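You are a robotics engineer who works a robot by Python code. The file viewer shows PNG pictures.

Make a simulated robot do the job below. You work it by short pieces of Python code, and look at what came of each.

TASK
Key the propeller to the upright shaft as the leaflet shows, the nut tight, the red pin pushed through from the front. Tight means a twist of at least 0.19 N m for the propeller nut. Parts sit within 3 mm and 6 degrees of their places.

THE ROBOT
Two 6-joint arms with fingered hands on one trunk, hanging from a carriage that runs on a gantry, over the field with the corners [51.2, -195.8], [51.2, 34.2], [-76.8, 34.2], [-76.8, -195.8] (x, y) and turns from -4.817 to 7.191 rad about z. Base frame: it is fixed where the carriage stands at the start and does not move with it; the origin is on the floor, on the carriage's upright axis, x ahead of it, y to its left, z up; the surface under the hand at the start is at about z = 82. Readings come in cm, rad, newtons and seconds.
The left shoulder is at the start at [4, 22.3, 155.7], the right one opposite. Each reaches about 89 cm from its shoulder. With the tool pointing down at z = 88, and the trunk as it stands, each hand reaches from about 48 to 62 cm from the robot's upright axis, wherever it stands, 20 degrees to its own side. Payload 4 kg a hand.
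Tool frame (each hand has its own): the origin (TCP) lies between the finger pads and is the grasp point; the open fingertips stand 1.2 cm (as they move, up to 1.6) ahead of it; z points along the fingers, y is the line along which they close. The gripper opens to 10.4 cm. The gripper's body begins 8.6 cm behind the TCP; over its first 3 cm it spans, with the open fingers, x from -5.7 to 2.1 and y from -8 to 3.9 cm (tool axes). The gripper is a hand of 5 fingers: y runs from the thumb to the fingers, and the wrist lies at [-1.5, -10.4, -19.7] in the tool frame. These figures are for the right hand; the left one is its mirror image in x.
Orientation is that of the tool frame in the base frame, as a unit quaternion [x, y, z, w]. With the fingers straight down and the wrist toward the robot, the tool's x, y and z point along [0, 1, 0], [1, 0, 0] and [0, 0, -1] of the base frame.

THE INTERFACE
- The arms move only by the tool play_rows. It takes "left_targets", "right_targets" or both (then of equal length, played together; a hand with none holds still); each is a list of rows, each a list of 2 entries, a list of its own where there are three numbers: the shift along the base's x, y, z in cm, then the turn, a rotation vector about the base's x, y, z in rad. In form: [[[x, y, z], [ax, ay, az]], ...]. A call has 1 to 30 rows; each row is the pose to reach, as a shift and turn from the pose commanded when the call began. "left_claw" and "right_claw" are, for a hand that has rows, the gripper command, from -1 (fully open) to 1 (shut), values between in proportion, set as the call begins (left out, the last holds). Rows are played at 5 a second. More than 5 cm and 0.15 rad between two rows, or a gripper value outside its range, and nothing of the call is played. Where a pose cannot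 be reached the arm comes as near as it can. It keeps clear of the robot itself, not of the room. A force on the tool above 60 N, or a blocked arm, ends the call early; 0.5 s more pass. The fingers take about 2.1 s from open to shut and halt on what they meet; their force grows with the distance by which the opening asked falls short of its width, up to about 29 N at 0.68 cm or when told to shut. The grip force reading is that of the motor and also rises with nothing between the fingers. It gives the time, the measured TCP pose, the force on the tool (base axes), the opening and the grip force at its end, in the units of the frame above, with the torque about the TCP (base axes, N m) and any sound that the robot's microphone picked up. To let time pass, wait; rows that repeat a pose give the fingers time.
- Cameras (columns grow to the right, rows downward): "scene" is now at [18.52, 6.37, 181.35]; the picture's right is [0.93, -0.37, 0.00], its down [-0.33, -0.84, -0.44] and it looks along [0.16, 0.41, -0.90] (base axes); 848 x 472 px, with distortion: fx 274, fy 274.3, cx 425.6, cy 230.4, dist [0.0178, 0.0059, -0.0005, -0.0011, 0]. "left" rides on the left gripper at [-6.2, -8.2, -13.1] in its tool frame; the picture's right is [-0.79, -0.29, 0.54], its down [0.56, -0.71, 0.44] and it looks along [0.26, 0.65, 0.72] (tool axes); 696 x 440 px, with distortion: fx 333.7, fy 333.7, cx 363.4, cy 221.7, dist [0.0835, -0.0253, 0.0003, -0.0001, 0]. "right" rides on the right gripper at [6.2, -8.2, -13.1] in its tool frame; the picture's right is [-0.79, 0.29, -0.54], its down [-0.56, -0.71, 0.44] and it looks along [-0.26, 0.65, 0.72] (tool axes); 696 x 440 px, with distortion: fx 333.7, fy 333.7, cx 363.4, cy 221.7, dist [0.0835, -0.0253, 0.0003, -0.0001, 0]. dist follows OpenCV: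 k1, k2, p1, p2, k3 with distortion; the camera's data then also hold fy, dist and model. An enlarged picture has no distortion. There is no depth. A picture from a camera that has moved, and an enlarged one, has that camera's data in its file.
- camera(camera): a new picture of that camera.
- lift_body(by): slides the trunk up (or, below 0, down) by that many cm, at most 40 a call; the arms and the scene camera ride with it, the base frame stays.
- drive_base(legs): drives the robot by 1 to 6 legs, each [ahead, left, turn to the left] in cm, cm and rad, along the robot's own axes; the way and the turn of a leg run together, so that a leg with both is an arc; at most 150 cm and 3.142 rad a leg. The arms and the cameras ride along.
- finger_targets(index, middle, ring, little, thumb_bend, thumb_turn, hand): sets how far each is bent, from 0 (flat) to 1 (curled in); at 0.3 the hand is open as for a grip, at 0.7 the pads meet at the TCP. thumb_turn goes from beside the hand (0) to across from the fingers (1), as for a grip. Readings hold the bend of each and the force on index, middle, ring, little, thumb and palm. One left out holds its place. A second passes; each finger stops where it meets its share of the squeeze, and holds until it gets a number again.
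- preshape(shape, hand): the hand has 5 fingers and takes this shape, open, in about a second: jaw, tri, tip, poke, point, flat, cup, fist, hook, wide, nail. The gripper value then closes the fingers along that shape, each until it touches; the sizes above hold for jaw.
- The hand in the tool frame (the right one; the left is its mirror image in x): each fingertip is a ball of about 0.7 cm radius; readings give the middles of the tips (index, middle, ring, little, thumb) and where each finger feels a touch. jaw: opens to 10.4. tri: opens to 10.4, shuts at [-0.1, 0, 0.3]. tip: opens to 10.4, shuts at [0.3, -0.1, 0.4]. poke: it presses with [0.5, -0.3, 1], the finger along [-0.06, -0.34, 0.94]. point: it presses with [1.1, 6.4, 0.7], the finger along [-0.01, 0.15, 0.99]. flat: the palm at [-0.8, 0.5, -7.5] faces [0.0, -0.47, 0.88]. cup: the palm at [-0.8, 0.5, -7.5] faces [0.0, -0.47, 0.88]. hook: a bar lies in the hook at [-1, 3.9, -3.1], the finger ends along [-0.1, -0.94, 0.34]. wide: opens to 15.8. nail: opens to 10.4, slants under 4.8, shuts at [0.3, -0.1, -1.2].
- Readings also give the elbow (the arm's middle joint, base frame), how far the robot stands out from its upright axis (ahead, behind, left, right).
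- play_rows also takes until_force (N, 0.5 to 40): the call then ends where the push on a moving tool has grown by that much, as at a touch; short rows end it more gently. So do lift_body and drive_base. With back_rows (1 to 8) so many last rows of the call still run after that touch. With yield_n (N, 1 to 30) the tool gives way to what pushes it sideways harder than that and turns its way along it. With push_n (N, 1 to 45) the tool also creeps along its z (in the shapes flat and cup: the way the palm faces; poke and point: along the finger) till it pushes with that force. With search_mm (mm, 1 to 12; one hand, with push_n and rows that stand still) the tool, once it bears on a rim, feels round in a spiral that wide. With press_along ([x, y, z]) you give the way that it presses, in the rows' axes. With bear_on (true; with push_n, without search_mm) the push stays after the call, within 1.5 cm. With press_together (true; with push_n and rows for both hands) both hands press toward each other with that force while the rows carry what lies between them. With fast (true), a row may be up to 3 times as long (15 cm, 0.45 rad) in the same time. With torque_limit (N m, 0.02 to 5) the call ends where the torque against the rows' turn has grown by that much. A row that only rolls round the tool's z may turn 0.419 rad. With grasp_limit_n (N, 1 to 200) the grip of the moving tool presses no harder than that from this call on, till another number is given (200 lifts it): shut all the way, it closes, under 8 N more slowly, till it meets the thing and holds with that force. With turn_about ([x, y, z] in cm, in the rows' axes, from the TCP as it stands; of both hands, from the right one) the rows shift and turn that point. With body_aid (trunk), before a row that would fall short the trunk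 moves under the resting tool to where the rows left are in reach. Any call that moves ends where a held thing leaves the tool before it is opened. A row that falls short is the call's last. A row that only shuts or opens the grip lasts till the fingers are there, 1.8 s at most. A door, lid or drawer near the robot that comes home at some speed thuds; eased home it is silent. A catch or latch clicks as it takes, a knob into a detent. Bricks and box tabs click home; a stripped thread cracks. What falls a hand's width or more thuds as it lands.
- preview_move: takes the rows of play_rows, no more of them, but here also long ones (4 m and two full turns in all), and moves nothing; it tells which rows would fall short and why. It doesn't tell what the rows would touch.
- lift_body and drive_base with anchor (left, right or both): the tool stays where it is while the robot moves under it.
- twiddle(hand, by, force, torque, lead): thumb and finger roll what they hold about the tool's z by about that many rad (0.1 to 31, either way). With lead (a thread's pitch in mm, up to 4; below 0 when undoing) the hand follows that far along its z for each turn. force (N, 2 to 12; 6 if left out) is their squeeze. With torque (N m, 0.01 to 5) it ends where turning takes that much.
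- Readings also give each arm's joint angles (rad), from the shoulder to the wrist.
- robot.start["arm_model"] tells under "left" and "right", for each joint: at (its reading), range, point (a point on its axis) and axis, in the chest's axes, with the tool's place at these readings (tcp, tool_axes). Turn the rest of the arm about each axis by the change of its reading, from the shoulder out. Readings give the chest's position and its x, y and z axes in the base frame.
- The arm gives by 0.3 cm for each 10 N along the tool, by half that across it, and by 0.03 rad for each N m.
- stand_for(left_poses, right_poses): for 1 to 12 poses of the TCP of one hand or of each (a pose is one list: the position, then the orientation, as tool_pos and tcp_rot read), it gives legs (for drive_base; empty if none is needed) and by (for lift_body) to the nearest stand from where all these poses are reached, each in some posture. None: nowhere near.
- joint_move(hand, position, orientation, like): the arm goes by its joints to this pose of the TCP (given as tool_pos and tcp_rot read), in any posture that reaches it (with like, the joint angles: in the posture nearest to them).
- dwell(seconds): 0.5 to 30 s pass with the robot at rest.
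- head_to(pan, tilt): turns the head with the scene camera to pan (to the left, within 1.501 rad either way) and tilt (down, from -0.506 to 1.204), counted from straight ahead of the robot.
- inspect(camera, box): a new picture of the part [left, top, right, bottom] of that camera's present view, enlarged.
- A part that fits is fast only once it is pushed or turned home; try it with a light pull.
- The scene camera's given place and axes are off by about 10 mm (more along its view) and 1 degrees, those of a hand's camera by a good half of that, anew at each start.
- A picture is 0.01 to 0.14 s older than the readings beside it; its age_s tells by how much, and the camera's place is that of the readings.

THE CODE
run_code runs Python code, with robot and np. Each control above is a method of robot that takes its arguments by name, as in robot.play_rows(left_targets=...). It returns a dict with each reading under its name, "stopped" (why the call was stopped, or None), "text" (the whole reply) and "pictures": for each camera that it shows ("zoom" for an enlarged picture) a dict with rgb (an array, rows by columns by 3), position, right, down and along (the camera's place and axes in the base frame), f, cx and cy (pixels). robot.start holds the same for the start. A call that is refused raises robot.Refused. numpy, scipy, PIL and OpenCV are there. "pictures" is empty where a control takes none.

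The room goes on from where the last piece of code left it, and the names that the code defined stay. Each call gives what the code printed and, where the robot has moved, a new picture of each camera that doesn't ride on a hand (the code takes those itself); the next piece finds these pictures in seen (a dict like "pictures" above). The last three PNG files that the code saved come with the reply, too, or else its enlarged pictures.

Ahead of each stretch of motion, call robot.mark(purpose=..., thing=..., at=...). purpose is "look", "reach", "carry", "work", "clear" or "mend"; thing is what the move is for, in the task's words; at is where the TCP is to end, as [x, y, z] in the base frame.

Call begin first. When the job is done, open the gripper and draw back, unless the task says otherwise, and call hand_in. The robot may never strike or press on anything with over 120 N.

Request:
begin()

```text
The code runs in /workdir/runs/start0.
time: 0.0
left_tool_pos: [35.42, 37.14, 116.56]
left_tcp_rot: [0.707, 0.707, 0.0, 0.0]
left_contact_force: [-0.7, -0.5, 1.3]
left_ft_torque: [-0.01, 0.0, 0.0]
left_gripper_width: 10.36
left_grasp_force: 0.1
left_shape: jaw
left_bend: [0.3, 0.3, 0.3, 0.3, 0.3, 0.98]
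left_finger forces: [0.0, 0.0, 0.1, 0.1, 0.0, 0.0]
left_fingertips: [[-1.08, 5.8, 0.32], [0.9, 5.9, 0.37], [3.16, 5.89, -0.01], [5.57, 5.53, -1.83], [-0.01, -5.9, 0.23]]
left_joint angles: [-0.585, 0.939, 0.0, 2.361, 0.323, -1.019, 0.738]
left_elbow: [-4.68, 50.1, 137.16]
right_tool_pos: [62.1, 4.95, 98.04]
right_tcp_rot: [0.707, 0.707, 0.001, 0.001]
right_contact_force: [0.8, 0.4, -1.4]
right_ft_torque: [0.0, 0.04, -0.04]
right_gripper_width: 10.37
right_grasp_force: 0.0
right_shape: jaw
right_bend: [0.3, 0.3, 0.3, 0.3, 0.3, 0.98]
right_finger forces: [0.0, 0.1, 0.1, 0.0, 0.1, 0.0]
right_fingertips: [[1.09, 5.86, 0.44], [-1.05, 5.93, 0.36], [-3.15, 5.87, 0.01], [-5.49, 5.48, -1.83], [0.0, -5.86, 0.21]]
right_joint angles: [0.717, -0.326, 0.0, 0.463, 2.559, 0.62, -2.627]
right_elbow: [27.69, -11.15, 133.24]
trunk travel left (down, up): [-73.0, 7.0]
robot x, y, heading: [0.12, -0.05, 0.001]
stands out: [69.7, 12.4, 58.3, 29.3]
chest position: [0.05, -0.03, 155.64]
chest axes: [[1.0, 0.0, 0.0], [0.0, 1.0, 0.0], [0.0, 0.0, 1.0]]
head pan, tilt: [1.194, 1.117]
at 0 s; pictures: scene
```

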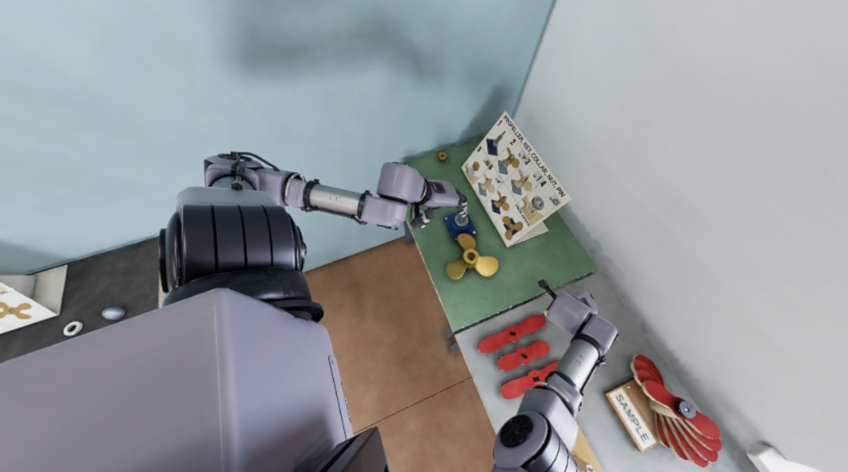

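```python
from PIL import Image
print(robot.start.keys())
print(robot.start['arm_model'])
def sv(p,name):
    Image.fromarray(p['rgb']).save(name)
r=robot.inspect(camera='scene',box=[455,105,580,250]); p=r['pictures']['zoom']; print({k:v for k,v in p.items() if k!='rgb'}, p['rgb'].shape); sv(p,'a.png')
r=robot.inspect(camera='scene',box=[400,140,530,300]); p=r['pictures']['zoom']; sv(p,'b.png')
r=robot.camera(camera='left'); p=r['pictures']['left']; sv(p,'c.png'); print({k:v for k,v in p.items() if k!='rgb'})
```

```text
dict_keys(['stopped', 'text', 'time', 'left_tool_pos', 'left_tcp_rot', 'left_contact_force', 'left_ft_torque', 'left_gripper_width', 'left_grasp_force', 'left_shape', 'left_bend', 'left_finger forces', 'left_fingertips', 'left_joint angles', 'left_elbow', 'right_tool_pos', 'right_tcp_rot', 'right_contact_force', 'right_ft_torque', 'right_gripper_width', 'right_grasp_force', 'right_shape', 'right_bend', 'right_finger forces', 'right_fingertips', 'right_joint angles', 'right_elbow', 'trunk travel left (down, up)', 'robot x, y, heading', 'stands out', 'chest position', 'chest axes', 'head pan, tilt', 'pictures', 'arm_model'])
{'left': {'at': [-0.58399, 0.93934, 0.0, 2.36056, 0.32219, -1.02014, 0.73793], 'range': [[-1.15192, 2.96706], [-0.40143, 2.56563], [0.0, 0.0], [0.03491, 2.51327], [-2.86234, 2.86234], [-2.00713, 2.00713], [-3.00197, 3.00197]], 'point': [[4.0, 15.23, 0.0], [4.0, 22.3, 0.0], [0.64, 30.63, -5.08], [-4.68, 50.08, -18.62], [4.51, 46.13, -21.23], [25.07, 38.72, -19.5], [28.38, 38.72, -23.9]], 'axis': [[0.0, -1.0, 0.0], [0.8342, 0.0, -0.5514], [0.0, 0.0, 0.0], [-0.4451, -0.5903, -0.6734], [-0.8185, 0.5732, 0.0384], [-0.5372, -0.7399, -0.4049], [-0.6019, 0.0, 0.7986]], 'slides': [False, False, False, False, False, False, False], 'tcp': [35.51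, 37.22, -39.23], 'tool_axes': [[0.0, 1.0, 0.0], [1.0, 0.0, 0.0001], [0.0001, 0.0, -1.0]]}, 'right': {'at': [0.71663, -0.32603, 0.0, 0.46304, 2.55953, 0.62012, -2.62585], 'range': [[-1.15192, 2.96706], [-0.40143, 2.56563], [0.0, 0.0], [0.03491, 2.51327], [-2.86234, 2.86234], [-2.00713, 2.00713], [-3.00197, 3.00197]], 'point': [[4.0, -15.24, 0.0], [4.0, -22.3, 0.0], [10.42, -18.99, -7.37], [27.69, -11.28, -22.59], [35.33, -8.01, -28.75], [51.63, 3.45, -37.87], [54.94, 3.45, -42.26]], 'axis': [[0.0, -1.0, 0.0], [-0.7541, 0.0, -0.6568], [0.0, 0.0, 0.0], [0.2104, -0.9473, -0.2415], [0.8935, 0.2866, -0.3457], [-0.3938, 0.87, -0.2968], [0.6019, 0.0, -0.7986]], 'slides': [False, False, False, False, False, False, False], 'tcp': [62.07, 4.95, -57.59], 'tool_axes': [[0.0001, 1.0, 0.0001], [1.0, -0.0001, 0.0001], [0.0001, 0.0001, -1.0]]}}
{'position': array([ 18.52,   6.37, 181.35]), 'right': array([ 0.9298, -0.3681,  0.    ]), 'down': array([-0.3309, -0.8359, -0.4379]), 'along': array([ 0.1612,  0.4071, -0.899 ]), 'f': 903.4, 'cx': 122.0, 'cy': 410.9, 'age_s': 0.025} (475, 848, 3)
{'position': array([ 27.29,  31.11, 129.78]), 'right': array([-0.2899, -0.7881, -0.5429]), 'down': array([-0.7055,  0.5593, -0.4352]), 'along': array([ 0.6467,  0.2569, -0.7183]), 'f': 333.7, 'cx': 363.4, 'cy': 221.7, 'fy': 333.7, 'dist': array([ 0.0835, -0.0253,  0.0003, -0.0001,  0.    ]), 'model': 'radial', 'age_s': 0.026}
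at 0 s; pictures: a.png, b.png, c.png
```

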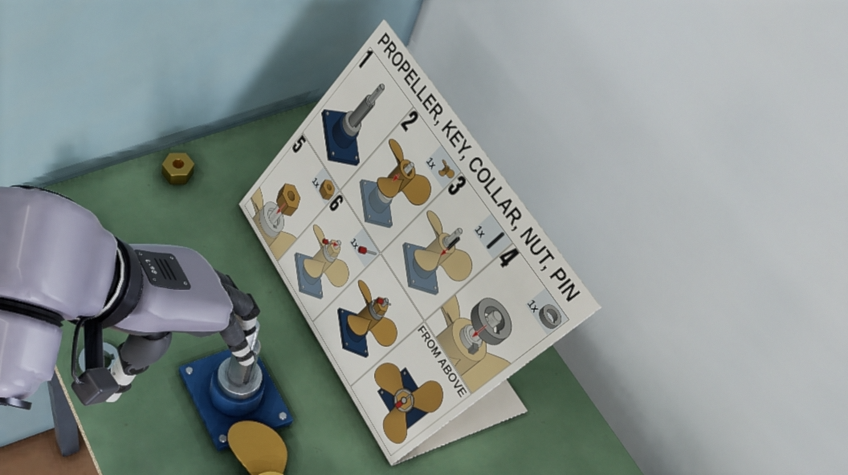

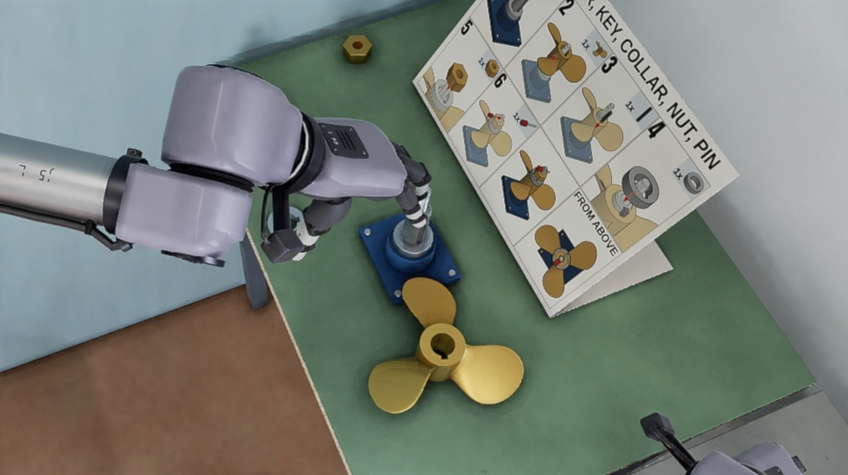

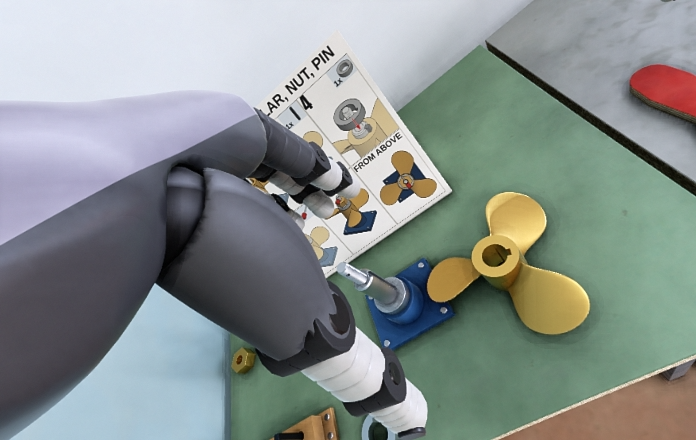

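```python
import cv2
def zoom(cam,box,name=None,rot=None):
    r=robot.inspect(camera=cam,box=box); p=r['pictures']['zoom']
    if name:
        im=Image.fromarray(p['rgb'])
        if rot: im=im.rotate(rot,expand=True,resample=Image.BICUBIC)
        im.save(name)
    return p
def ray(p,u,v):
    x=(u-p['cx'])/p['f']; y=(v-p['cy'])/p.get('fy',p['f'])
    if 'dist' in p and p['dist'] is not None:
        K=np.array([[p['f'],0,p['cx']],[0,p.get('fy',p['f']),p['cy']],[0,0,1]])
        x,y=cv2.undistortPoints(np.array([[[u,v]]],float),K,np.array(p['dist']))[0,0]
    d=np.array(p['along'])+x*np.array(p['right'])+y*np.array(p['down'])
    return np.array(p['position']),d/np.linalg.norm(d)
def onz(p,u,v,z):
    o,d=ray(p,u,v); return o+d*(z-o[2])/d[2]
def proj(p,X):
    X=np.atleast_2d(np.array(X,float))-np.array(p['position'])
    c=np.stack([X@p['right'],X@p['down'],X@p['along']],1)
    K=np.array([[p['f'],0,p['cx']],[0,p.get('fy',p['f']),p['cy']],[0,0,1]])
    d=np.array(p['dist']) if 'dist' in p and p['dist'] is not None else np.zeros(5)
    return cv2.projectPoints(c,np.zeros(3),np.zeros(3),K,d)[0][:,0]
def tri(*rs):
    A=np.zeros((3,3));b=np.zeros(3)
    for o,d in rs:
        M=np.eye(3)-np.outer(d,d);A+=M;b+=M@o
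    X=np.linalg.solve(A,b)
    return X,[float(np.linalg.norm(np.cross(X-o,d))) for o,d in rs]
P0=zoom('scene',[455,105,580,250])
# rectify the leaflet
def rect(p,pts,name,W=1400,H=1000):
    M=cv2.getPerspectiveTransform(np.float32(pts),np.float32([[0,0],[W,0],[W,H],[0,H]]))
    Image.fromarray(cv2.warpPerspective(p['rgb'],M,(W,H),flags=cv2.INTER_CUBIC)).save(name)
corn=[(385,20),(601,308),(391,465),(239,204)]
rays=[ray(P0,*c) for c in corn]
Ws=[o+d*100 for o,d in rays]
out=np.zeros((1000,1400,3),np.float32);wt=np.zeros((1000,1400,1),np.float32)
for box in [[458,108,530,148],[458,136,530,176],[458,164,530,204],[470,192,542,232],[490,212,562,252],[505,135,577,175],[505,160,577,200],[505,188,577,228]]:
    p=zoom('scene',box)
    pts=proj(p,Ws)
    M=cv2.getPerspectiveTransform(np.float32(pts),np.float32([[0,0],[1400,0],[1400,1000],[0,1000]]))
    w=cv2.warpPerspective(np.ones(p['rgb'].shape[:2],np.float32),M,(1400,1000))[...,None]
    out+=cv2.warpPerspective(p['rgb'].astype(np.float32),M,(1400,1000),flags=cv2.INTER_CUBIC);wt+=w
    print(p['f'],p['rgb'].shape)
Image.fromarray(np.clip(out/np.maximum(wt,1e-3),0,255).astype(np.uint8)).save('a.png')
```

```text
3239.2 (475, 848, 3)
3235.6 (475, 848, 3)
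3235.6 (475, 848, 3)
3239.2 (475, 848, 3)
3242.8 (475, 848, 3)
3253.7 (475, 848, 3)
3250.1 (475, 848, 3)
3250.1 (475, 848, 3)
at 0 s; pictures: a.png
```

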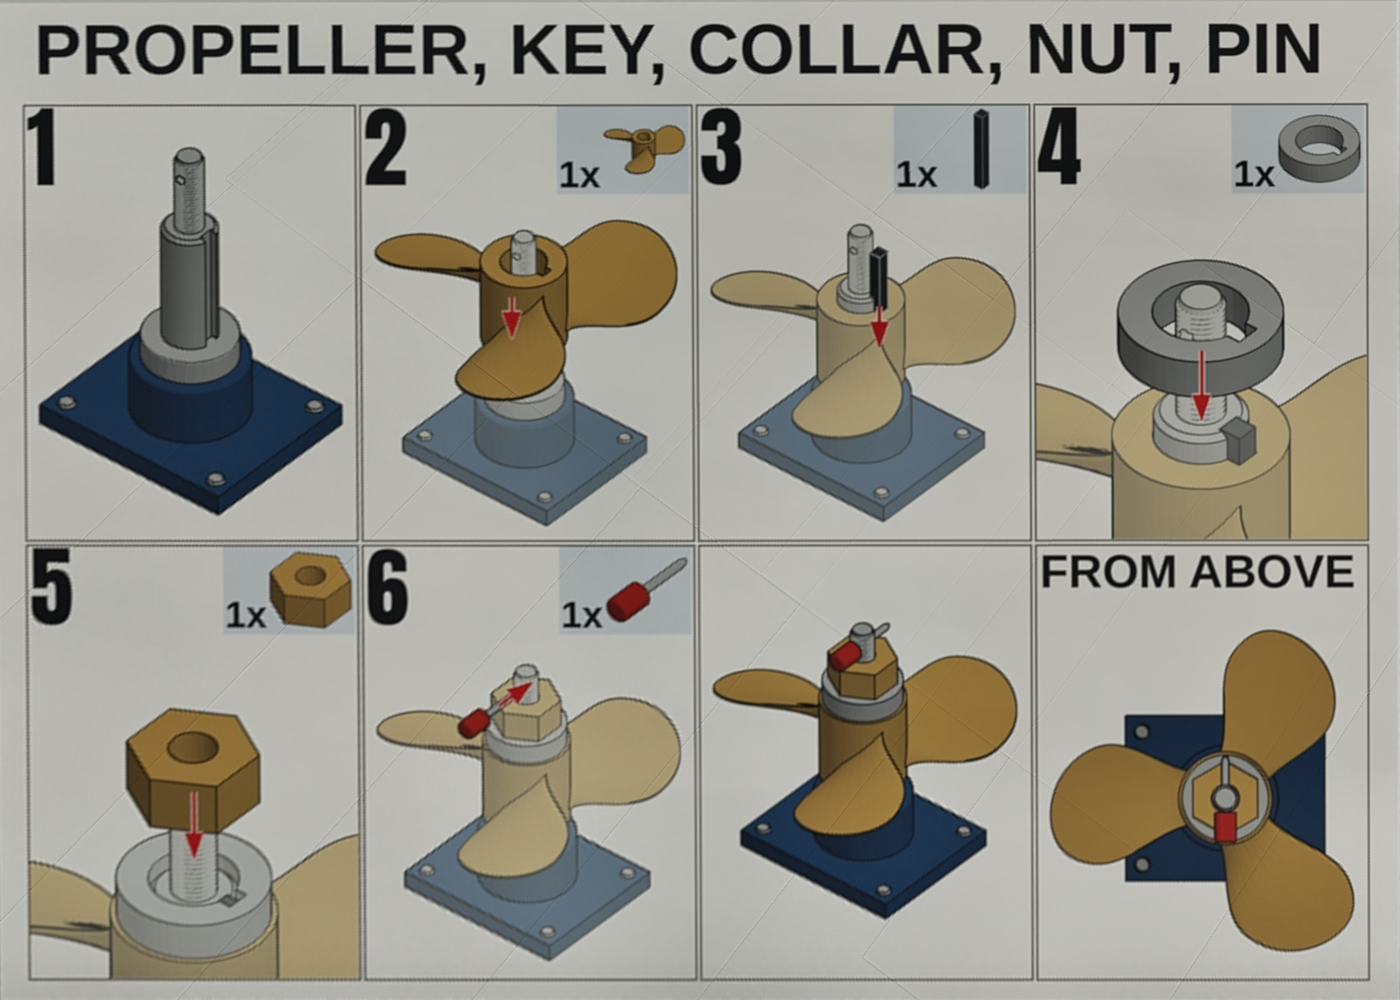

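```python
L1=zoom('left',[320,230,480,360],'a.png')
L2=zoom('left',[420,180,600,345],'b.png')
L3=zoom('left',[210,330,450,440],'c.png')
for p in (L1,L2,L3): print({k:v for k,v in p.items() if k!='rgb'})
```

```text
{'position': array([ 27.29,  31.11, 129.78]), 'right': array([-0.2899, -0.7881, -0.5429]), 'down': array([-0.7055,  0.5593, -0.4352]), 'along': array([ 0.6467,  0.2569, -0.7183]), 'f': 1148.1, 'cx': 223.7, 'cy': -28.4, 'age_s': 0.026}
{'position': array([ 27.29,  31.11, 129.78]), 'right': array([-0.2899, -0.7881, -0.5429]), 'down': array([-0.7055,  0.5593, -0.4352]), 'along': array([ 0.6467,  0.2569, -0.7183]), 'f': 900.5, 'cx': -36.1, 'cy': 112.0, 'age_s': 0.026}
{'position': array([ 27.29,  31.11, 129.78]), 'right': array([-0.2899, -0.7881, -0.5429]), 'down': array([-0.7055,  0.5593, -0.4352]), 'along': array([ 0.6467,  0.2569, -0.7183]), 'f': 986.8, 'cx': 443.1, 'cy': -205.5, 'age_s': 0.026}
at 0 s; pictures: a.png, b.png, c.png
```

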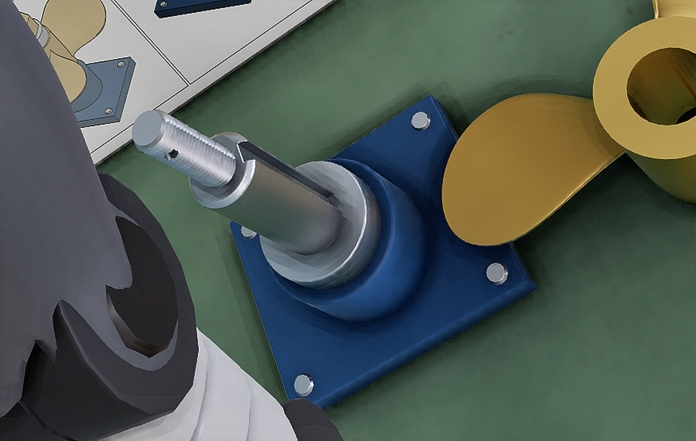

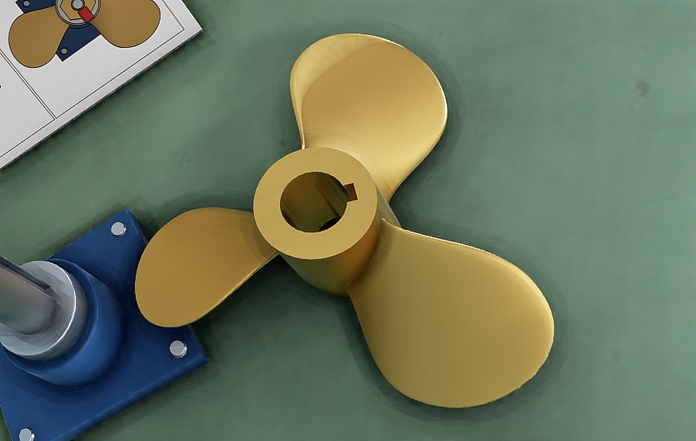

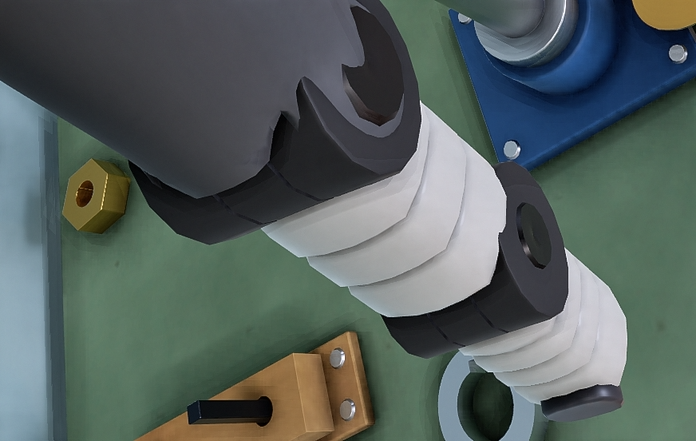

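```python
R0=robot.camera(camera='right')['pictures']['right']; sv(R0,'a.png')
S1=zoom('scene',[430,195,502,245],'b.png')
S2=zoom('scene',[436,228,508,284],'c.png')
for p in (R0,S1,S2): print({k:v for k,v in p.items() if k!='rgb'})
```

```text
{'position': array([ 53.87,  11.12, 111.26]), 'right': array([ 0.2893, -0.7887,  0.5424]), 'down': array([-0.706 , -0.5585, -0.4354]), 'along': array([ 0.6463, -0.257 , -0.7185]), 'f': 333.7, 'cx': 363.4, 'cy': 221.7, 'fy': 333.7, 'dist': array([ 0.0835, -0.0253,  0.0003, -0.0001,  0.    ]), 'model': 'radial', 'age_s': 0.021}
{'position': array([ 18.52,   6.37, 181.35]), 'right': array([ 0.9298, -0.3681,  0.    ]), 'down': array([-0.3309, -0.8359, -0.4379]), 'along': array([ 0.1612,  0.4071, -0.899 ]), 'f': 2612.6, 'cx': 38.6, 'cy': 336.5, 'age_s': 0.025}
{'position': array([ 18.52,   6.37, 181.35]), 'right': array([ 0.9298, -0.3681,  0.    ]), 'down': array([-0.3309, -0.8359, -0.4379]), 'along': array([ 0.1612,  0.4071, -0.899 ]), 'f': 2327.3, 'cx': 30.1, 'cy': 20.4, 'age_s': 0.025}
at 0 s; pictures: a.png, b.png, c.png
```

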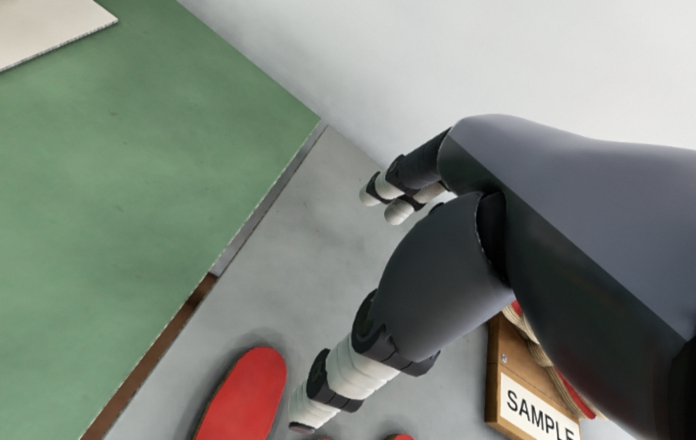

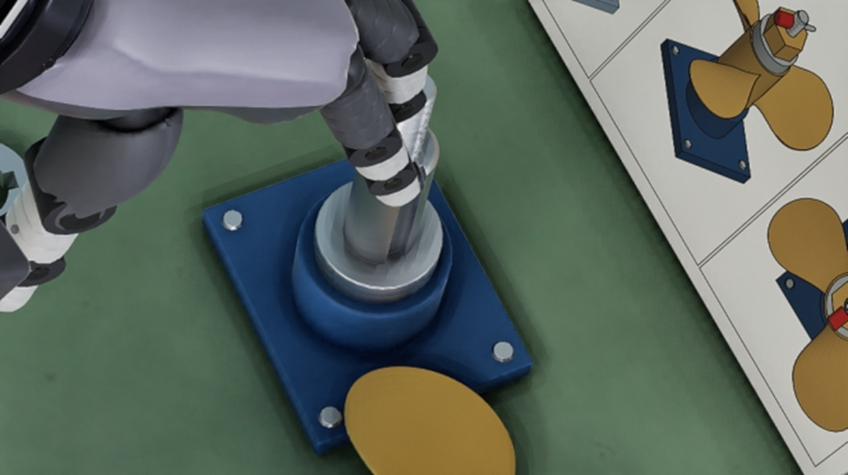

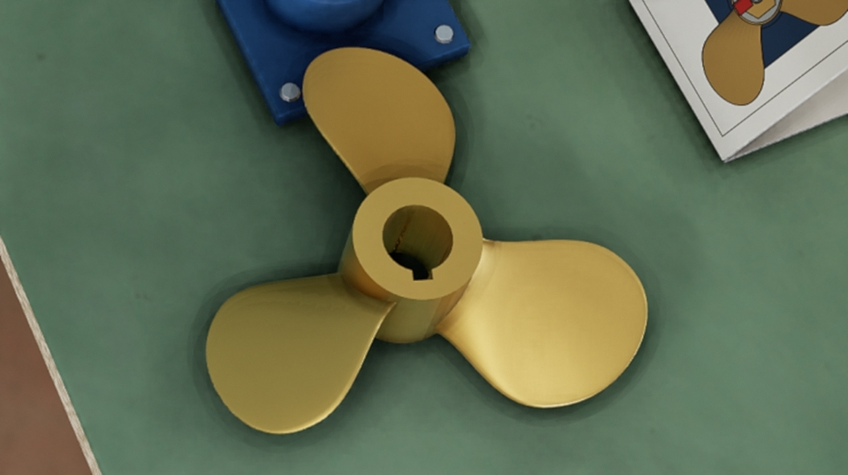

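```python
np.set_printoptions(precision=2,suppress=True,linewidth=150)
for n,a,b in [('A',(232,220),(304,384)),('B',(330,417),(496,272)),('C',(502,351),(421,120))]:
    print(n,tri(ray(S1,*a),ray(L1,*b)))
print('hub',tri(ray(S2,417.5,238),ray(L2,315,202)))
print('key notch',tri(ray(S2,423,280),ray(L2,356,192)))
print('nut',tri(ray(P0,178,163),ray(L3,85,194)))
print('leaf corner',tri(ray(S2,725,161),ray(L2,203,28)))
S3=zoom('scene',[395,140,475,235],'a.png')
print(robot.start['text'])
L0=robot.start['pictures'].keys();print(L0)
```

```text
A (array([43.84, 49.28, 89.78]), [0.48598545674080407, 0.4859854567407954])
B (array([43.83, 40.27, 89.92]), [0.2637143295538644, 0.26371432955385643])
C (array([51.58, 40.65, 88.65]), [0.4294212892429306, 0.4294212892429255])
hub (array([45.15, 31.45, 92.76]), [0.2572002412323664, 0.25720024123235774])
key notch (array([44.67, 29.83, 92.55]), [0.2204759909701989, 0.22047599097019266])
nut (array([58.04, 83.18, 83.14]), [0.7175172724648186, 0.7175172724648284])
leaf corner (array([60.93, 31.19, 86.83]), [0.46646533851351263, 0.4664653385135322])
time: 0.0
left_tool_pos: [35.42, 37.14, 116.56]
left_tcp_rot: [0.707, 0.707, 0.0, 0.0]
left_contact_force: [-0.7, -0.5, 1.3]
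left_ft_torque: [-0.01, 0.0, 0.0]
left_gripper_width: 10.36
left_grasp_force: 0.1
left_shape: jaw
left_bend: [0.3, 0.3, 0.3, 0.3, 0.3, 0.98]
left_finger forces: [0.0, 0.0, 0.1, 0.1, 0.0, 0.0]
left_fingertips: [[-1.08, 5.8, 0.32], [0.9, 5.9, 0.37], [3.16, 5.89, -0.01], [5.57, 5.53, -1.83], [-0.01, -5.9, 0.23]]
left_joint angles: [-0.585, 0.939, 0.0, 2.361, 0.323, -1.019, 0.738]
left_elbow: [-4.68, 50.1, 137.16]
right_tool_pos: [62.1, 4.95, 98.04]
right_tcp_rot: [0.707, 0.707, 0.001, 0.001]
right_contact_force: [0.8, 0.4, -1.4]
right_ft_torque: [0.0, 0.04, -0.04]
right_gripper_width: 10.37
right_grasp_force: 0.0
right_shape: jaw
right_bend: [0.3, 0.3, 0.3, 0.3, 0.3, 0.98]
right_finger forces: [0.0, 0.1, 0.1, 0.0, 0.1, 0.0]
right_fingertips: [[1.09, 5.86, 0.44], [-1.05, 5.93, 0.36], [-3.15, 5.87, 0.01], [-5.49, 5.48, -1.83], [0.0, -5.86, 0.21]]
right_joint angles: [0.717, -0.326, 0.0, 0.463, 2.559, 0.62, -2.627]
right_elbow: [27.69, -11.15, 133.24]
trunk travel left (down, up): [-73.0, 7.0]
robot x, y, heading: [0.12, -0.05, 0.001]
stands out: [69.7, 12.4, 58.3, 29.3]
chest position: [0.05, -0.03, 155.64]
chest axes: [[1.0, 0.0, 0.0], [0.0, 1.0, 0.0], [0.0, 0.0, 1.0]]
head pan, tilt: [1.194, 1.117]
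dict_keys(['scene', 'right', 'left'])
at 0 s; pictures: a.png
```

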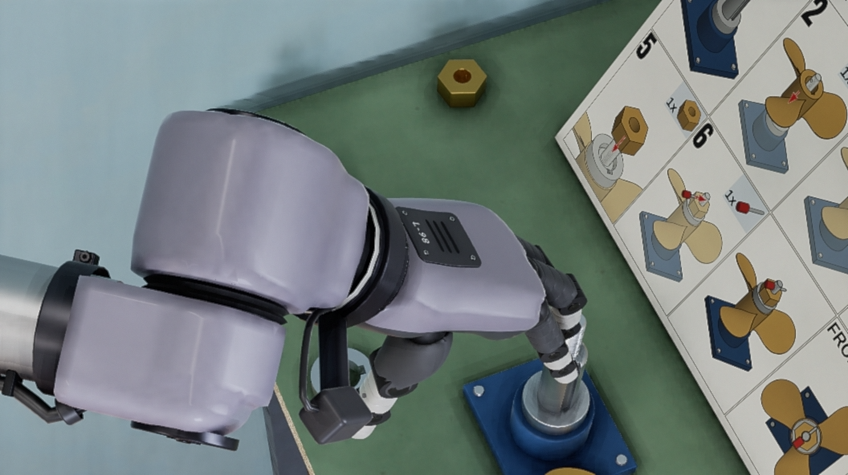

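```python
L0=robot.camera(camera='left')['pictures']['left']
S0=robot.camera(camera='scene')['pictures']['scene']
S4=zoom('scene',[520,210,620,300],'a.png')
L4=zoom('left',[440,10,560,90],'b.png')
R1=zoom('right',[80,0,350,160],'c.png')
```

```text
at 0 s; pictures: a.png, b.png, c.png
```

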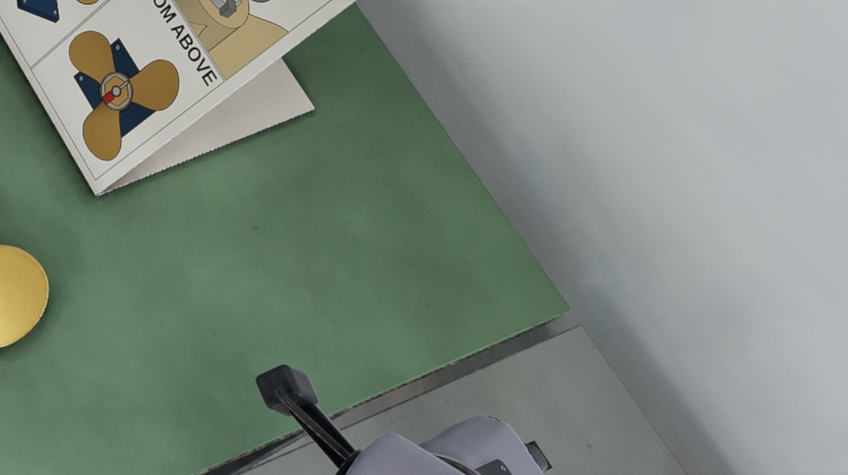

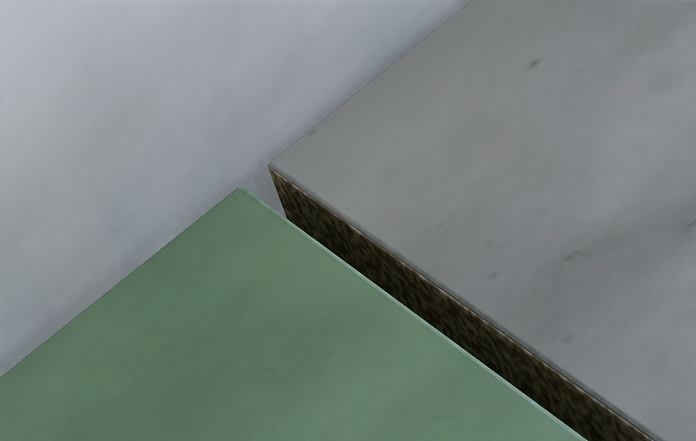

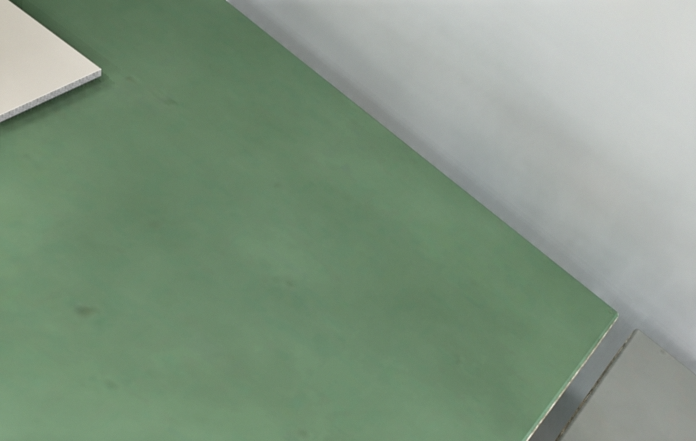

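```python
print('green corner',tri(ray(S4,570,310),ray(L4,241,187),ray(R1,618,313)))
print('green corner LR',tri(ray(L4,241,187),ray(R1,618,313)))
print('grey corner',tri(ray(S4,581,325),ray(L4,268,166),ray(R1,638,329)))
print('stain',tri(ray(S4,255,228),ray(L2,643,88),ray(R1,84,311)))
print('stain LR',tri(ray(L2,643,88),ray(R1,84,311)))
print('leaf rear',tri(ray(S4,315,109),ray(R1,101,70)))
for z in (82,84,86):
    print(z,'nut',onz(P0,178,163,z+1.5),onz(L3,85,194,z+1.5),'A',onz(S1,232,220,z+1),onz(L1,304,384,z+1),'C',onz(S1,502,351,z+1),onz(L1,421,120,z+1),'B',onz(S1,330,417,z+1),onz(L1,496,272,z+1))
```

```text
green corner (array([87.61, 11.82, 85.12]), [0.8170447297115431, 0.4906670284915671, 0.4249455783162358])
green corner LR (array([86.42, 11.65, 85.7 ]), [0.11598779390071821, 0.11598779390071828])
grey corner (array([87.73, 10.69, 85.  ]), [0.7926915479371769, 0.47190683171968045, 0.4243022786151266])
stain (array([ 52.32,  18.8 , 103.57]), [8.111284599191785, 13.701332748488923, 7.498887273379259])
stain LR (array([ 49.67,  17.4 , 100.11]), [10.223175484540734, 10.223175484540741])
leaf rear (array([83.08, 32.85, 81.67]), [0.4921235531638727, 0.4921235531638795])
82 nut [57.42 83.47 83.5 ] [58.23 82.16 83.5 ] A [45.89 53.02 83.  ] [46.41 51.75 83.  ] C [53.9  43.16 83.  ] [54.55 41.55 83.  ] B [45.97 43.05 83.  ] [46.44 41.64 83.  ]
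84 nut [56.63 81.89 85.5 ] [56.89 79.95 85.5 ] A [45.34 52.07 85.  ] [45.59 50.87 85.  ] C [53.18 42.41 85.  ] [53.38 41.11 85.  ] B [45.41 42.3  85.  ] [45.62 41.19 85.  ]
86 nut [55.83 80.32 87.5 ] [55.56 77.75 87.5 ] A [44.78 51.12 87.  ] [44.78 49.99 87.  ] C [52.46 41.66 87.  ] [52.22 40.66 87.  ] B [44.86 41.56 87.  ] [44.8  40.74 87.  ]
at 0 s; pictures: none, as the robot has not moved
```

```python
from scipy.spatial.transform import Rotation as Rot
from scipy.optimize import least_squares
zt=85.3
print('table left edge',onz(L3,58,130,zt),onz(L3,64,430,zt),onz(S3,255,110,zt),onz(S3,610,0,zt))
print('floor wall',onz(S0,310,269,0),onz(S0,400,238,0))
print('front edge',onz(L0,500,439,zt),onz(L0,690,355,zt),onz(S0,454,332,zt))
print('collar',onz(L3,490,405,zt+1),onz(S3,338,370,zt+1))
print('key hole',onz(L3,262,410,zt+3),'top',onz(L3,194,412,zt+6),'holder',onz(L3,352,331,zt+.5),onz(L3,373,426,zt+.5))
print('leaflet',onz(P0,239,204,zt),onz(P0,391,465,zt),onz(P0,385,20,zt+20),onz(P0,601,308,zt+20))
AM=robot.start['arm_model']
def fk(h,q):
    m=AM[h];T=np.eye(4);pts=[]
    for i in range(7):
        p=np.array(m['point'][i]);a=np.array(m['axis'][i])
        pts.append(T[:3,:3]@p+T[:3,3])
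        if np.linalg.norm(a)<1e-6: continue
        R=Rot.from_rotvec(a/np.linalg.norm(a)*(q[i]-m['at'][i])).as_matrix()
        J=np.eye(4);J[:3,:3]=R;J[:3,3]=p-R@p
        T=T@J
    return T[:3,:3]@np.array(m['tcp'])+T[:3,3], T[:3,:3]@np.array(m['tool_axes']).T, np.array(pts)
idx=[0,1,3,4,5,6]
def ik(h,pos,R,q0,stand=(0,0,0,155.64)):
    Rc=Rot.from_euler('z',stand[2]).as_matrix();c=np.array([stand[0],stand[1],stand[3]])
    pl=Rc.T@(np.array(pos)-c);Rl=Rc.T@R
    rg=np.array(AM[h]['range'])[idx]
    def f(x):
        q=np.zeros(7);q[idx]=x;p,Rr,_=fk(h,q)
        return np.r_[p-pl,30*Rot.from_matrix(Rr@Rl.T).as_rotvec()]
    s=least_squares(f,np.clip(np.array(q0)[idx],rg[:,0]+1e-3,rg[:,1]-1e-3),bounds=(rg[:,0],rg[:,1]))
    q=np.zeros(7);q[idx]=s.x
    return q,np.linalg.norm(s.fun),(Rc@fk(h,q)[2].T).T+c
RD=np.array([[0,1,0],[1,0,0],[0,0,-1.]])
def Rz(a): return Rot.from_euler('z',a,degrees=True).as_matrix()
def Ry(a): return Rot.from_euler('y',a,degrees=True).as_matrix()
def Rx(a): return Rot.from_euler('x',a,degrees=True).as_matrix()
qL=np.array(AM['left']['at']);qR=np.array(AM['right']['at'])
for st in [(0,0,0,155.6),(0,15,0,155.6),(0,25,0,155.6),(0,25,0,145),(5,25,0.3,150),(5,30,0.3,150)]:
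    print(st)
    for n,p,yaw in [('prop',(45.5,31.5,89),0),('shaft',(49.3,45.5,100),0),('key',(40,68,91),0),('collar',(39,59,86),0),('nut',(56,79,86),20)]:
        q,e,pts=ik('left',p,Rz(yaw)@RD,qL,st);print('  ',n,q,round(e,2),'elbow',pts[3])
```

```text
table left edge [62.63 82.4  85.3 ] [44.39 82.9  85.3 ] [38.12 85.08 85.3 ] [72.9  85.15 85.3 ]
floor wall [-33.51  90.29   0.  ] [31.5  89.63  0.  ]
front edge [30.62 42.07 85.3 ] [30.9  22.72 85.3 ] [30.76 11.8  85.3 ]
collar [35.72 55.37 86.3 ] [35.38 57.27 86.3 ]
key hole [39.4  66.08 88.3 ] top [39.84 67.44 91.3 ] holder [41.38 61.91 85.8 ] [37.2 61.9 85.8]
leaflet [61.5  72.62 85.3 ] [61.94 32.06 85.3 ] [ 80.16  77.29 105.3 ] [ 80.49  33.88 105.3 ]
(0, 0, 0, 155.6)
   prop [-0.    0.1   0.    1.26  0.13 -0.61 -0.05] 0.0 elbow [  6.88  25.57 121.33]
   shaft [ 0.06  0.46  0.    1.43  0.51 -0.86 -0.08] 0.0 elbow [  8.8   37.49 124.94]
   key [ 0.4   0.73  0.    0.38  1.49 -0.66 -1.27] 2.79 elbow [ 16.8   45.17 133.08]
   collar [ 0.35  0.6   0.    0.38  1.52 -0.56 -1.32] 0.58 elbow [ 16.66  41.68 129.95]
   nut [ 0.57  0.62  0.    0.31  0.96 -0.33 -0.61] 17.16 elbow [ 21.78  42.23 133.69]
(0, 15, 0, 155.6)
   prop [-0.01 -0.22  0.    1.21 -0.33 -0.56  0.15] 0.0 elbow [  6.69  29.81 121.98]
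   shaft [ 0.02  0.09  0.    1.59  0.09 -0.97  0.  ] 0.0 elbow [  7.85  40.51 121.41]
   key [-0.07  0.57  0.    1.17  0.88 -0.56 -0.41] 0.0 elbow [  5.12  55.8  126.44]
   collar [-0.09  0.36  0.    1.17  0.6  -0.47 -0.31] 0.0 elbow [  4.19  49.31 123.2 ]
   nut [ 0.6   0.47  0.    0.28  0.77 -0.29 -0.45] 9.21 elbow [ 23.78  52.83 131.9 ]
(0, 25, 0, 155.6)
   prop [ 0.02 -0.39  0.    1.03 -0.73 -0.48  0.44] 0.0 elbow [  7.69  34.33 123.79]
   shaft [ 0.03 -0.18  0.    1.57 -0.18 -0.95 -0.  ] 0.0 elbow [  7.9   41.25 121.81]
   key [-0.16  0.38  0.    1.4   0.47 -0.6  -0.11] 0.0 elbow [  1.86  60.16 123.6 ]
   collar [-0.14  0.15  0.    1.29  0.22 -0.5  -0.09] 0.0 elbow [  2.12  52.51 121.5 ]
   nut [ 0.61  0.34  0.    0.24  0.52 -0.24 -0.22] 5.0 elbow [ 25.04  58.88 130.76]
(0, 25, 0, 145)
   prop [-0.02 -0.4   0.    1.49 -0.33 -0.84 -0.01] 4.58 elbow [  6.29  33.85 113.26]
   shaft [ 0.07 -0.23  0.    1.87 -0.2  -1.29 -0.07] 0.0 elbow [  9.31  39.29 111.81]
   key [-0.29  0.55  0.    1.79  0.43 -0.82  0.16] 0.0 elbow [ -1.63  65.27 116.03]
   collar [-0.27  0.22  0.    1.74  0.18 -0.82  0.05] 0.0 elbow [ -2.09  54.71 111.81]
   nut [ 0.47  0.41  0.    0.71  0.35 -0.6   0.05] 0.0 elbow [ 21.07  60.87 118.2 ]
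(5, 25, 0.3, 150)
   prop [-0.01 -0.4   0.    1.25  0.07 -0.67 -0.5 ] 10.15 elbow [  8.82  35.44 118.29]
   shaft [ 0.07 -0.4   0.    1.65 -0.12 -1.13 -0.39] 3.32 elbow [ 11.27  36.2  118.62]
   key [-0.03  0.18  0.    1.57  0.41 -0.93 -0.38] 0.0 elbow [  2.16  54.06 116.08]
   collar [-0.11 -0.04  0.    1.51  0.21 -0.79 -0.42] 0.0 elbow [  1.94  46.1  115.48]
   nut [ 0.76  0.13  0.    0.23  0.29 -0.33 -0.25] 2.43 elbow [ 25.44  59.41 127.35]
(5, 30, 0.3, 150)
   prop [ 0.02 -0.4   0.    1.14  0.2  -0.61 -0.59] 13.53 elbow [  9.64  40.7  118.38]
   shaft [ 0.08 -0.4   0.    1.61 -0.04 -1.12 -0.4 ] 7.12 elbow [ 11.4   41.24 118.64]
   key [-0.08  0.06  0.    1.64  0.28 -0.94 -0.37] 0.0 elbow [  1.9   54.49 115.51]
   collar [-0.15 -0.16  0.    1.53  0.09 -0.77 -0.42] 0.0 elbow [  1.93  46.63 115.95]
   nut [ 0.75  0.06  0.    0.2   0.11 -0.3  -0.07] 0.65 elbow [ 25.99  62.1  126.83]
at 0 s; pictures: none, as the robot has not moved
```

```python
from scipy.spatial.transform import Slerp
LOG=[]; CMD={}
def st(r,h='left'):
    return np.array(r[h+'_tool_pos']),Rot.from_quat(r[h+'_tcp_rot']).as_matrix()
last=robot.start
for h in ('left','right'): CMD[h]=st(last,h)
def show(r,h='left'):
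    global last
    last=r; LOG.append(r)
    p,R=st(r,h)
    print('t',r['time'],'stop',r['stopped'],'pos',p,'rv',np.degrees(Rot.from_matrix(R@RD.T).as_rotvec()),'F',r[h+'_contact_force'],'T',r[h+'_ft_torque'],'w',r[h+'_gripper_width'],'g',r[h+'_grasp_force'],'ff',r[h+'_finger forces'])
def path(wps,h='left',v=3.0,w=0.12,ease=True,n=None):
    p0,R0=CMD[h]
    P=[p0]+[np.array(a,float) for a,_ in wps]; Rs=[R0]
    for _,b in wps: Rs.append(Rs[-1] if b is None else b)
    L=[max(np.linalg.norm(P[i+1]-P[i])/v,Rot.from_matrix(Rs[i+1]@Rs[i].T).magnitude()/w,1e-4) for i in range(len(wps))]
    s=np.r_[0,np.cumsum(L)]
    if n is None: n=int(min(30,max(1,np.ceil(s[-1]*(1.3 if ease else 1)))))
    t=np.arange(1,n+1)/n
    if ease: t=0.5*t+0.5*(0.5-0.5*np.cos(np.pi*t))
    t=np.clip(t*s[-1],0,s[-1])
    sl=Slerp(s,Rot.from_matrix(Rs)); P=np.array(P)
    pp=np.stack([np.interp(t,s,P[:,k]) for k in range(3)],1)
    if len(wps)>1 and n>4:
        q=np.vstack([p0,pp]); pp[:-1]=0.25*q[:-2]+0.5*q[1:-1]+0.25*q[2:]
    return [[(pp[i]-p0).tolist(),(sl(t[i])*Rot.from_matrix(R0).inv()).as_rotvec().tolist()] for i in range(n)],(P[-1],Rs[-1])
def go(wps,h='left',v=3.0,w=0.12,claw=None,ease=True,n=None,hold=0,**kw):
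    rows,end=path(wps,h,v,w,ease,n)
    rows=rows+[rows[-1]]*hold
    a={h+'_targets':rows}
    if claw is not None: a[h+'_claw']=claw
    r=robot.play_rows(**a,**kw)
    CMD[h]=end if (r['stopped'] is None and 'push_n' not in kw and 'yield_n' not in kw) else st(r,h)
    show(r,h); return r
def prev(wps,h='left',**k):
    rows,_=path(wps,h,**k); print(robot.preview_move(**{h+'_targets':rows})['text'])
def cam(c='left',name=None):
    p=robot.camera(camera=c)['pictures'][c]
    if name: sv(p,name)
    return p
tgt=(45.6,31.3,100.0)
prev([(tgt,Rz(19)@RD)])
robot.mark(purpose='reach',thing='propeller',at=[45.6,31.3,90])
r=robot.preshape(shape='tri',hand='left'); show(r); print(r['left_fingertips'],r['left_bend'])
r=go([(tgt,Rz(19)@RD)],claw=-0.6)
print(r['text'])
La=cam('left','a.png')
```

```text
every row is in reach
left fingertips at the last pose, as now bent (base frame): [[51.5, 32.2, 99.6], [50.9, 34.2, 99.5], [50.3, 36.2, 99.9], [49.1, 38.4, 101.7], [40.1, 29.5, 99.7]]
t 0.9 stop None pos [ 35.42  37.14 116.57] rv [0. 0. 0.] F [0.2, -0.1, 0.8] T [0.01, 0.0, 0.03] w 10.38 g 0.0 ff [0.0, 0.1, 0.0, 0.0, 0.0, 0.0]
[[-1.08, 5.8, 0.32], [0.9, 5.9, 0.37], [2.68, -0.72, -5.14], [4.21, -0.97, -5.54], [-0.01, -5.9, 0.23]] [0.3, 0.3, 0.92, 0.92, 0.3, 0.98]
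t 3.2 stop None pos [45.57 31.31 99.91] rv [-0.16  0.16 18.8 ] F [-0.2, -0.2, -0.7] T [-0.02, 0.01, 0.02] w 8.33 g 0.0 ff [0.0, 0.0, 0.0, 0.1, 0.0, 0.0]
time: 3.2
left_tool_pos: [45.57, 31.31, 99.91]
left_tcp_rot: [0.582, 0.813, -0.002, 0.0]
left_contact_force: [-0.2, -0.2, -0.7]
left_ft_torque: [-0.02, 0.01, 0.02]
left_gripper_width: 8.33
left_grasp_force: 0.0
left_shape: tri
left_bend: [0.38, 0.38, 0.95, 0.96, 0.38, 0.98]
left_finger forces: [0.0, 0.0, 0.0, 0.1, 0.0, 0.0]
left_fingertips: [[-0.97, 4.79, 0.42], [1.06, 4.88, 0.36], [2.55, -0.7, -5.46], [4.2, -0.99, -6.26], [0.05, -5.0, 0.34]]
left_joint angles: [-0.075, 0.031, 0.0, 1.648, -0.206, -0.972, 0.401]
left_elbow: [4.83, 23.32, 121.35]
right_tool_pos: [62.09, 4.97, 98.03]
right_tcp_rot: [0.707, 0.707, 0.001, 0.001]
right_contact_force: [-0.7, 0.7, 0.0]
right_ft_torque: [0.06, -0.03, -0.01]
right_gripper_width: 10.37
right_grasp_force: 0.0
right_shape: jaw
right_bend: [0.3, 0.3, 0.3, 0.3, 0.3, 0.98]
right_finger forces: [0.0, 0.0, 0.1, 0.1, 0.0, 0.1]
right_fingertips: [[1.09, 5.86, 0.44], [-1.05, 5.93, 0.36], [-3.15, 5.87, 0.01], [-5.49, 5.48, -1.83], [0.0, -5.86, 0.21]]
right_joint angles: [0.717, -0.326, 0.0, 0.463, 2.559, 0.62, -2.625]
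right_elbow: [27.69, -11.15, 133.24]
left joints allow a turn about the tool's z of: [3.316, -2.618]
trunk travel left (down, up): [-73.0, 7.0]
robot x, y, heading: [0.12, -0.05, 0.001]
stands out: [69.6, 9.4, 38.0, 29.3]
chest position: [0.04, -0.02, 155.64]
chest axes: [[1.0, 0.0, -0.0001], [0.0, 1.0, 0.0001], [0.0001, -0.0001, 1.0]]
head pan, tilt: [1.194, 1.117]
at 3 s; pictures: scene, a.png
```

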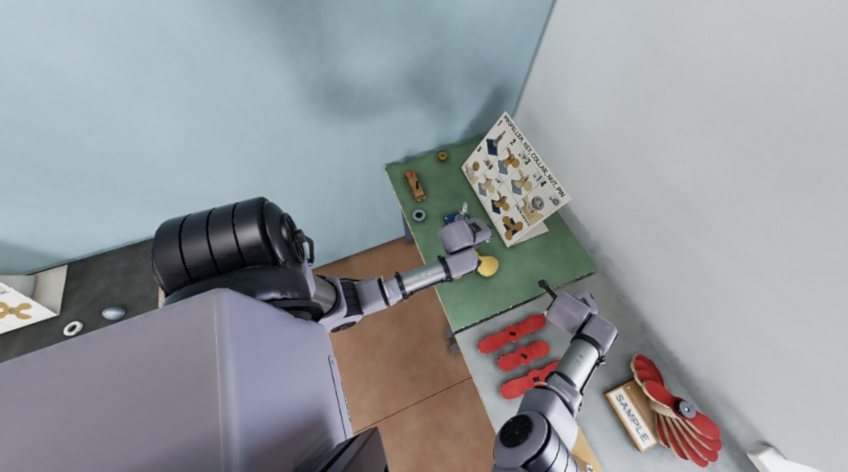

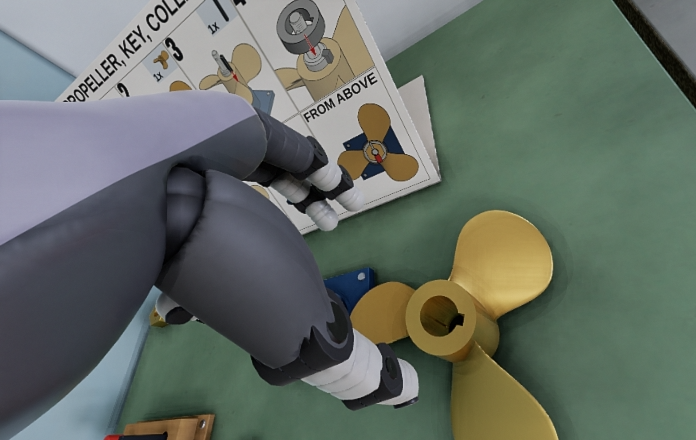

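```python
La1=zoom('left',[340,255,520,375],'a.png')
S5=zoom('scene',[390,160,460,230],'b.png')
La2=zoom('left',[280,60,460,220],'c.png')
S6=zoom('scene',[440,190,490,230])
print({k:v for k,v in La1.items() if k!='rgb'})
```

```text
{'position': array([ 40.01,  22.91, 113.14]), 'right': array([-0.02, -0.84, -0.54]), 'down': array([-0.85,  0.3 , -0.43]), 'along': array([ 0.53,  0.45, -0.72]), 'f': 1245.1, 'cx': 104.3, 'cy': -122.1, 'age_s': 0.021}
at 3 s; pictures: a.png, b.png, c.png
```

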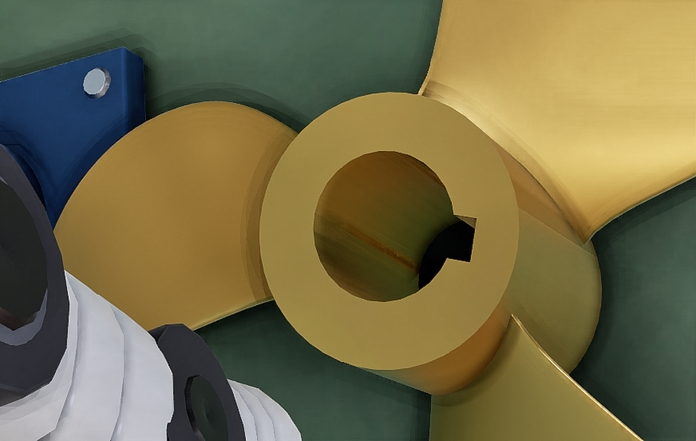

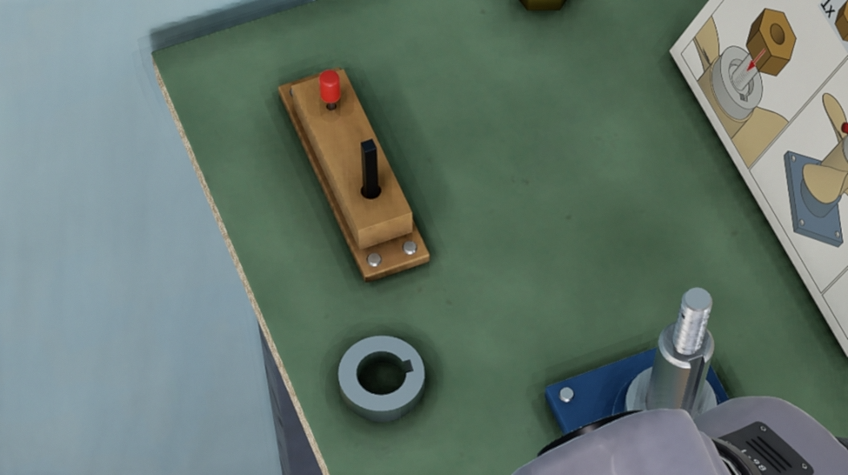

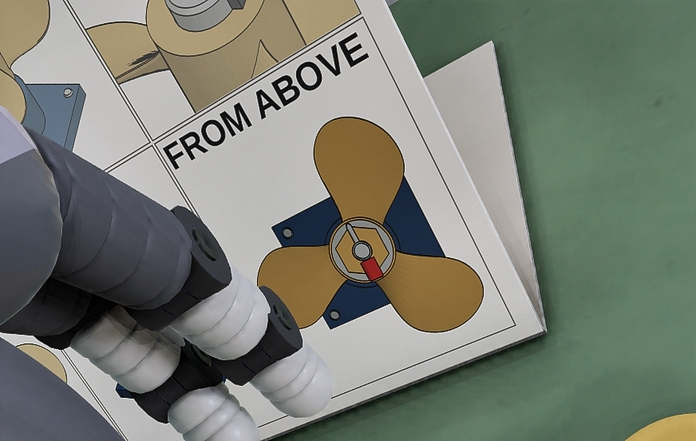

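```python
from scipy.ndimage import map_coordinates, gaussian_filter
np.set_printoptions(precision=3,suppress=True,linewidth=150)
CAL={'left':np.zeros(6),'right':np.zeros(6),'scene':np.zeros(6)}
def camname(p):
    if 'cam' in p: return p['cam']
    raise Exception
for n in ['L0','L1','L2','L3','L4','La','La1','La2']: globals()[n]['cam']='left'
for n in ['S0','S1','S2','S3','S4','S5','S6','P0']: globals()[n]['cam']='scene'
for n in ['R0','R1']: globals()[n]['cam']='right'
def pose(p,cal=None):
    c=(cal or CAL)[p['cam']]
    R=np.stack([p['right'],p['down'],p['along']],1); U,_,Vt=np.linalg.svd(R);R=U@Vt
    return np.array(p['position'])+R@c[3:], R@Rot.from_rotvec(c[:3]).as_matrix()
def Kd(p):
    return np.array([[p['f'],0,p['cx']],[0,p.get('fy',p['f']),p['cy']],[0,0,1.]]), (np.array(p['dist'],float) if p.get('dist') is not None else np.zeros(5))
def nrm(p,uv):
    K,d=Kd(p); return cv2.undistortPoints(np.array(uv,float).reshape(-1,1,2),K,d)[:,0]
def ray(p,u,v,cal=None):
    o,R=pose(p,cal);d=R@np.r_[nrm(p,[u,v])[0],1];return o,d/np.linalg.norm(d)
def proj(p,X,cal=None):
    o,R=pose(p,cal);c=(np.atleast_2d(np.array(X,float))-o)@R
    K,d=Kd(p)
    if not d.any(): return c[:,:2]/c[:,2:]*[K[0,0],K[1,1]]+K[:2,2]
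    return cv2.projectPoints(c,np.zeros(3),np.zeros(3),K,d)[0][:,0]
def zoom(c,box,name=None):
    r=robot.inspect(camera=c,box=[int(round(b)) for b in box]); p=r['pictures']['zoom']; p['cam']=c
    if name: sv(p,name)
    return p
def cam(c='left',name=None):
    p=robot.camera(camera=c)['pictures'][c]; p['cam']=c
    if name: sv(p,name)
    return p
def topview(p,c,z,half,N=800):
    # picture-up = +x, picture-right = -y
    g=(np.arange(N)-(N-1)/2)/N*2*half
    X=np.stack([c[0]-g[:,None]+0*g[None],c[1]-g[None]+0*g[:,None],np.full((N,N),z)],-1)
    uv=proj(p,X.reshape(-1,3)).reshape(N,N,2).astype(np.float32)
    return cv2.remap(p['rgb'],uv[...,0],uv[...,1],cv2.INTER_CUBIC)
print('hub',tri(ray(L2,315,202),ray(La1,384,227)))
print('notch1',tri(ray(L2,354,183),ray(La1,477,218)),'notch2',tri(ray(L2,357.5,200),ray(La1,470.5,262)))
print('boltC',tri(ray(L1,421,120),ray(La1,95,81)))
print('leaf front',tri(ray(L2,203,28),ray(La2,546,331)))
print('leaf rear',tri(ray(R1,101,70),ray(La2,493,41)))
print('leaf boltpic',tri(ray(L2,65,50.5),ray(La2,334.5,315)))
h=tri(ray(L2,315,202),ray(La1,384,227))[0]
Image.fromarray(np.hstack([topview(L2,h,h[2],4,500),topview(La1,h,h[2],4,500),topview(S2,h,h[2],4,500)])).save('a.png')
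sv(S6,'b.png')
```

```text
hub (array([46.882, 31.429, 89.044]), [0.21034926953465205, 0.21034926953465283])
notch1 (array([46.723, 29.542, 89.013]), [0.22741907638939332, 0.22741907638938957]) notch2 (array([45.98 , 29.861, 88.872]), [0.21352106412818253, 0.21352106412819508])
boltC (array([54.008, 41.321, 84.289]), [0.18517675119351357, 0.18517675119351676])
leaf front (array([62.61 , 30.853, 84.264]), [0.09640816880494822, 0.0964081688049363])
leaf rear (array([81.189, 30.923, 84.045]), [0.024530546530426373, 0.024530546530438405])
leaf boltpic (array([64.713, 38.441, 87.561]), [0.08624042033595584, 0.08624042033594392])
at 3 s; pictures: a.png, b.png
```

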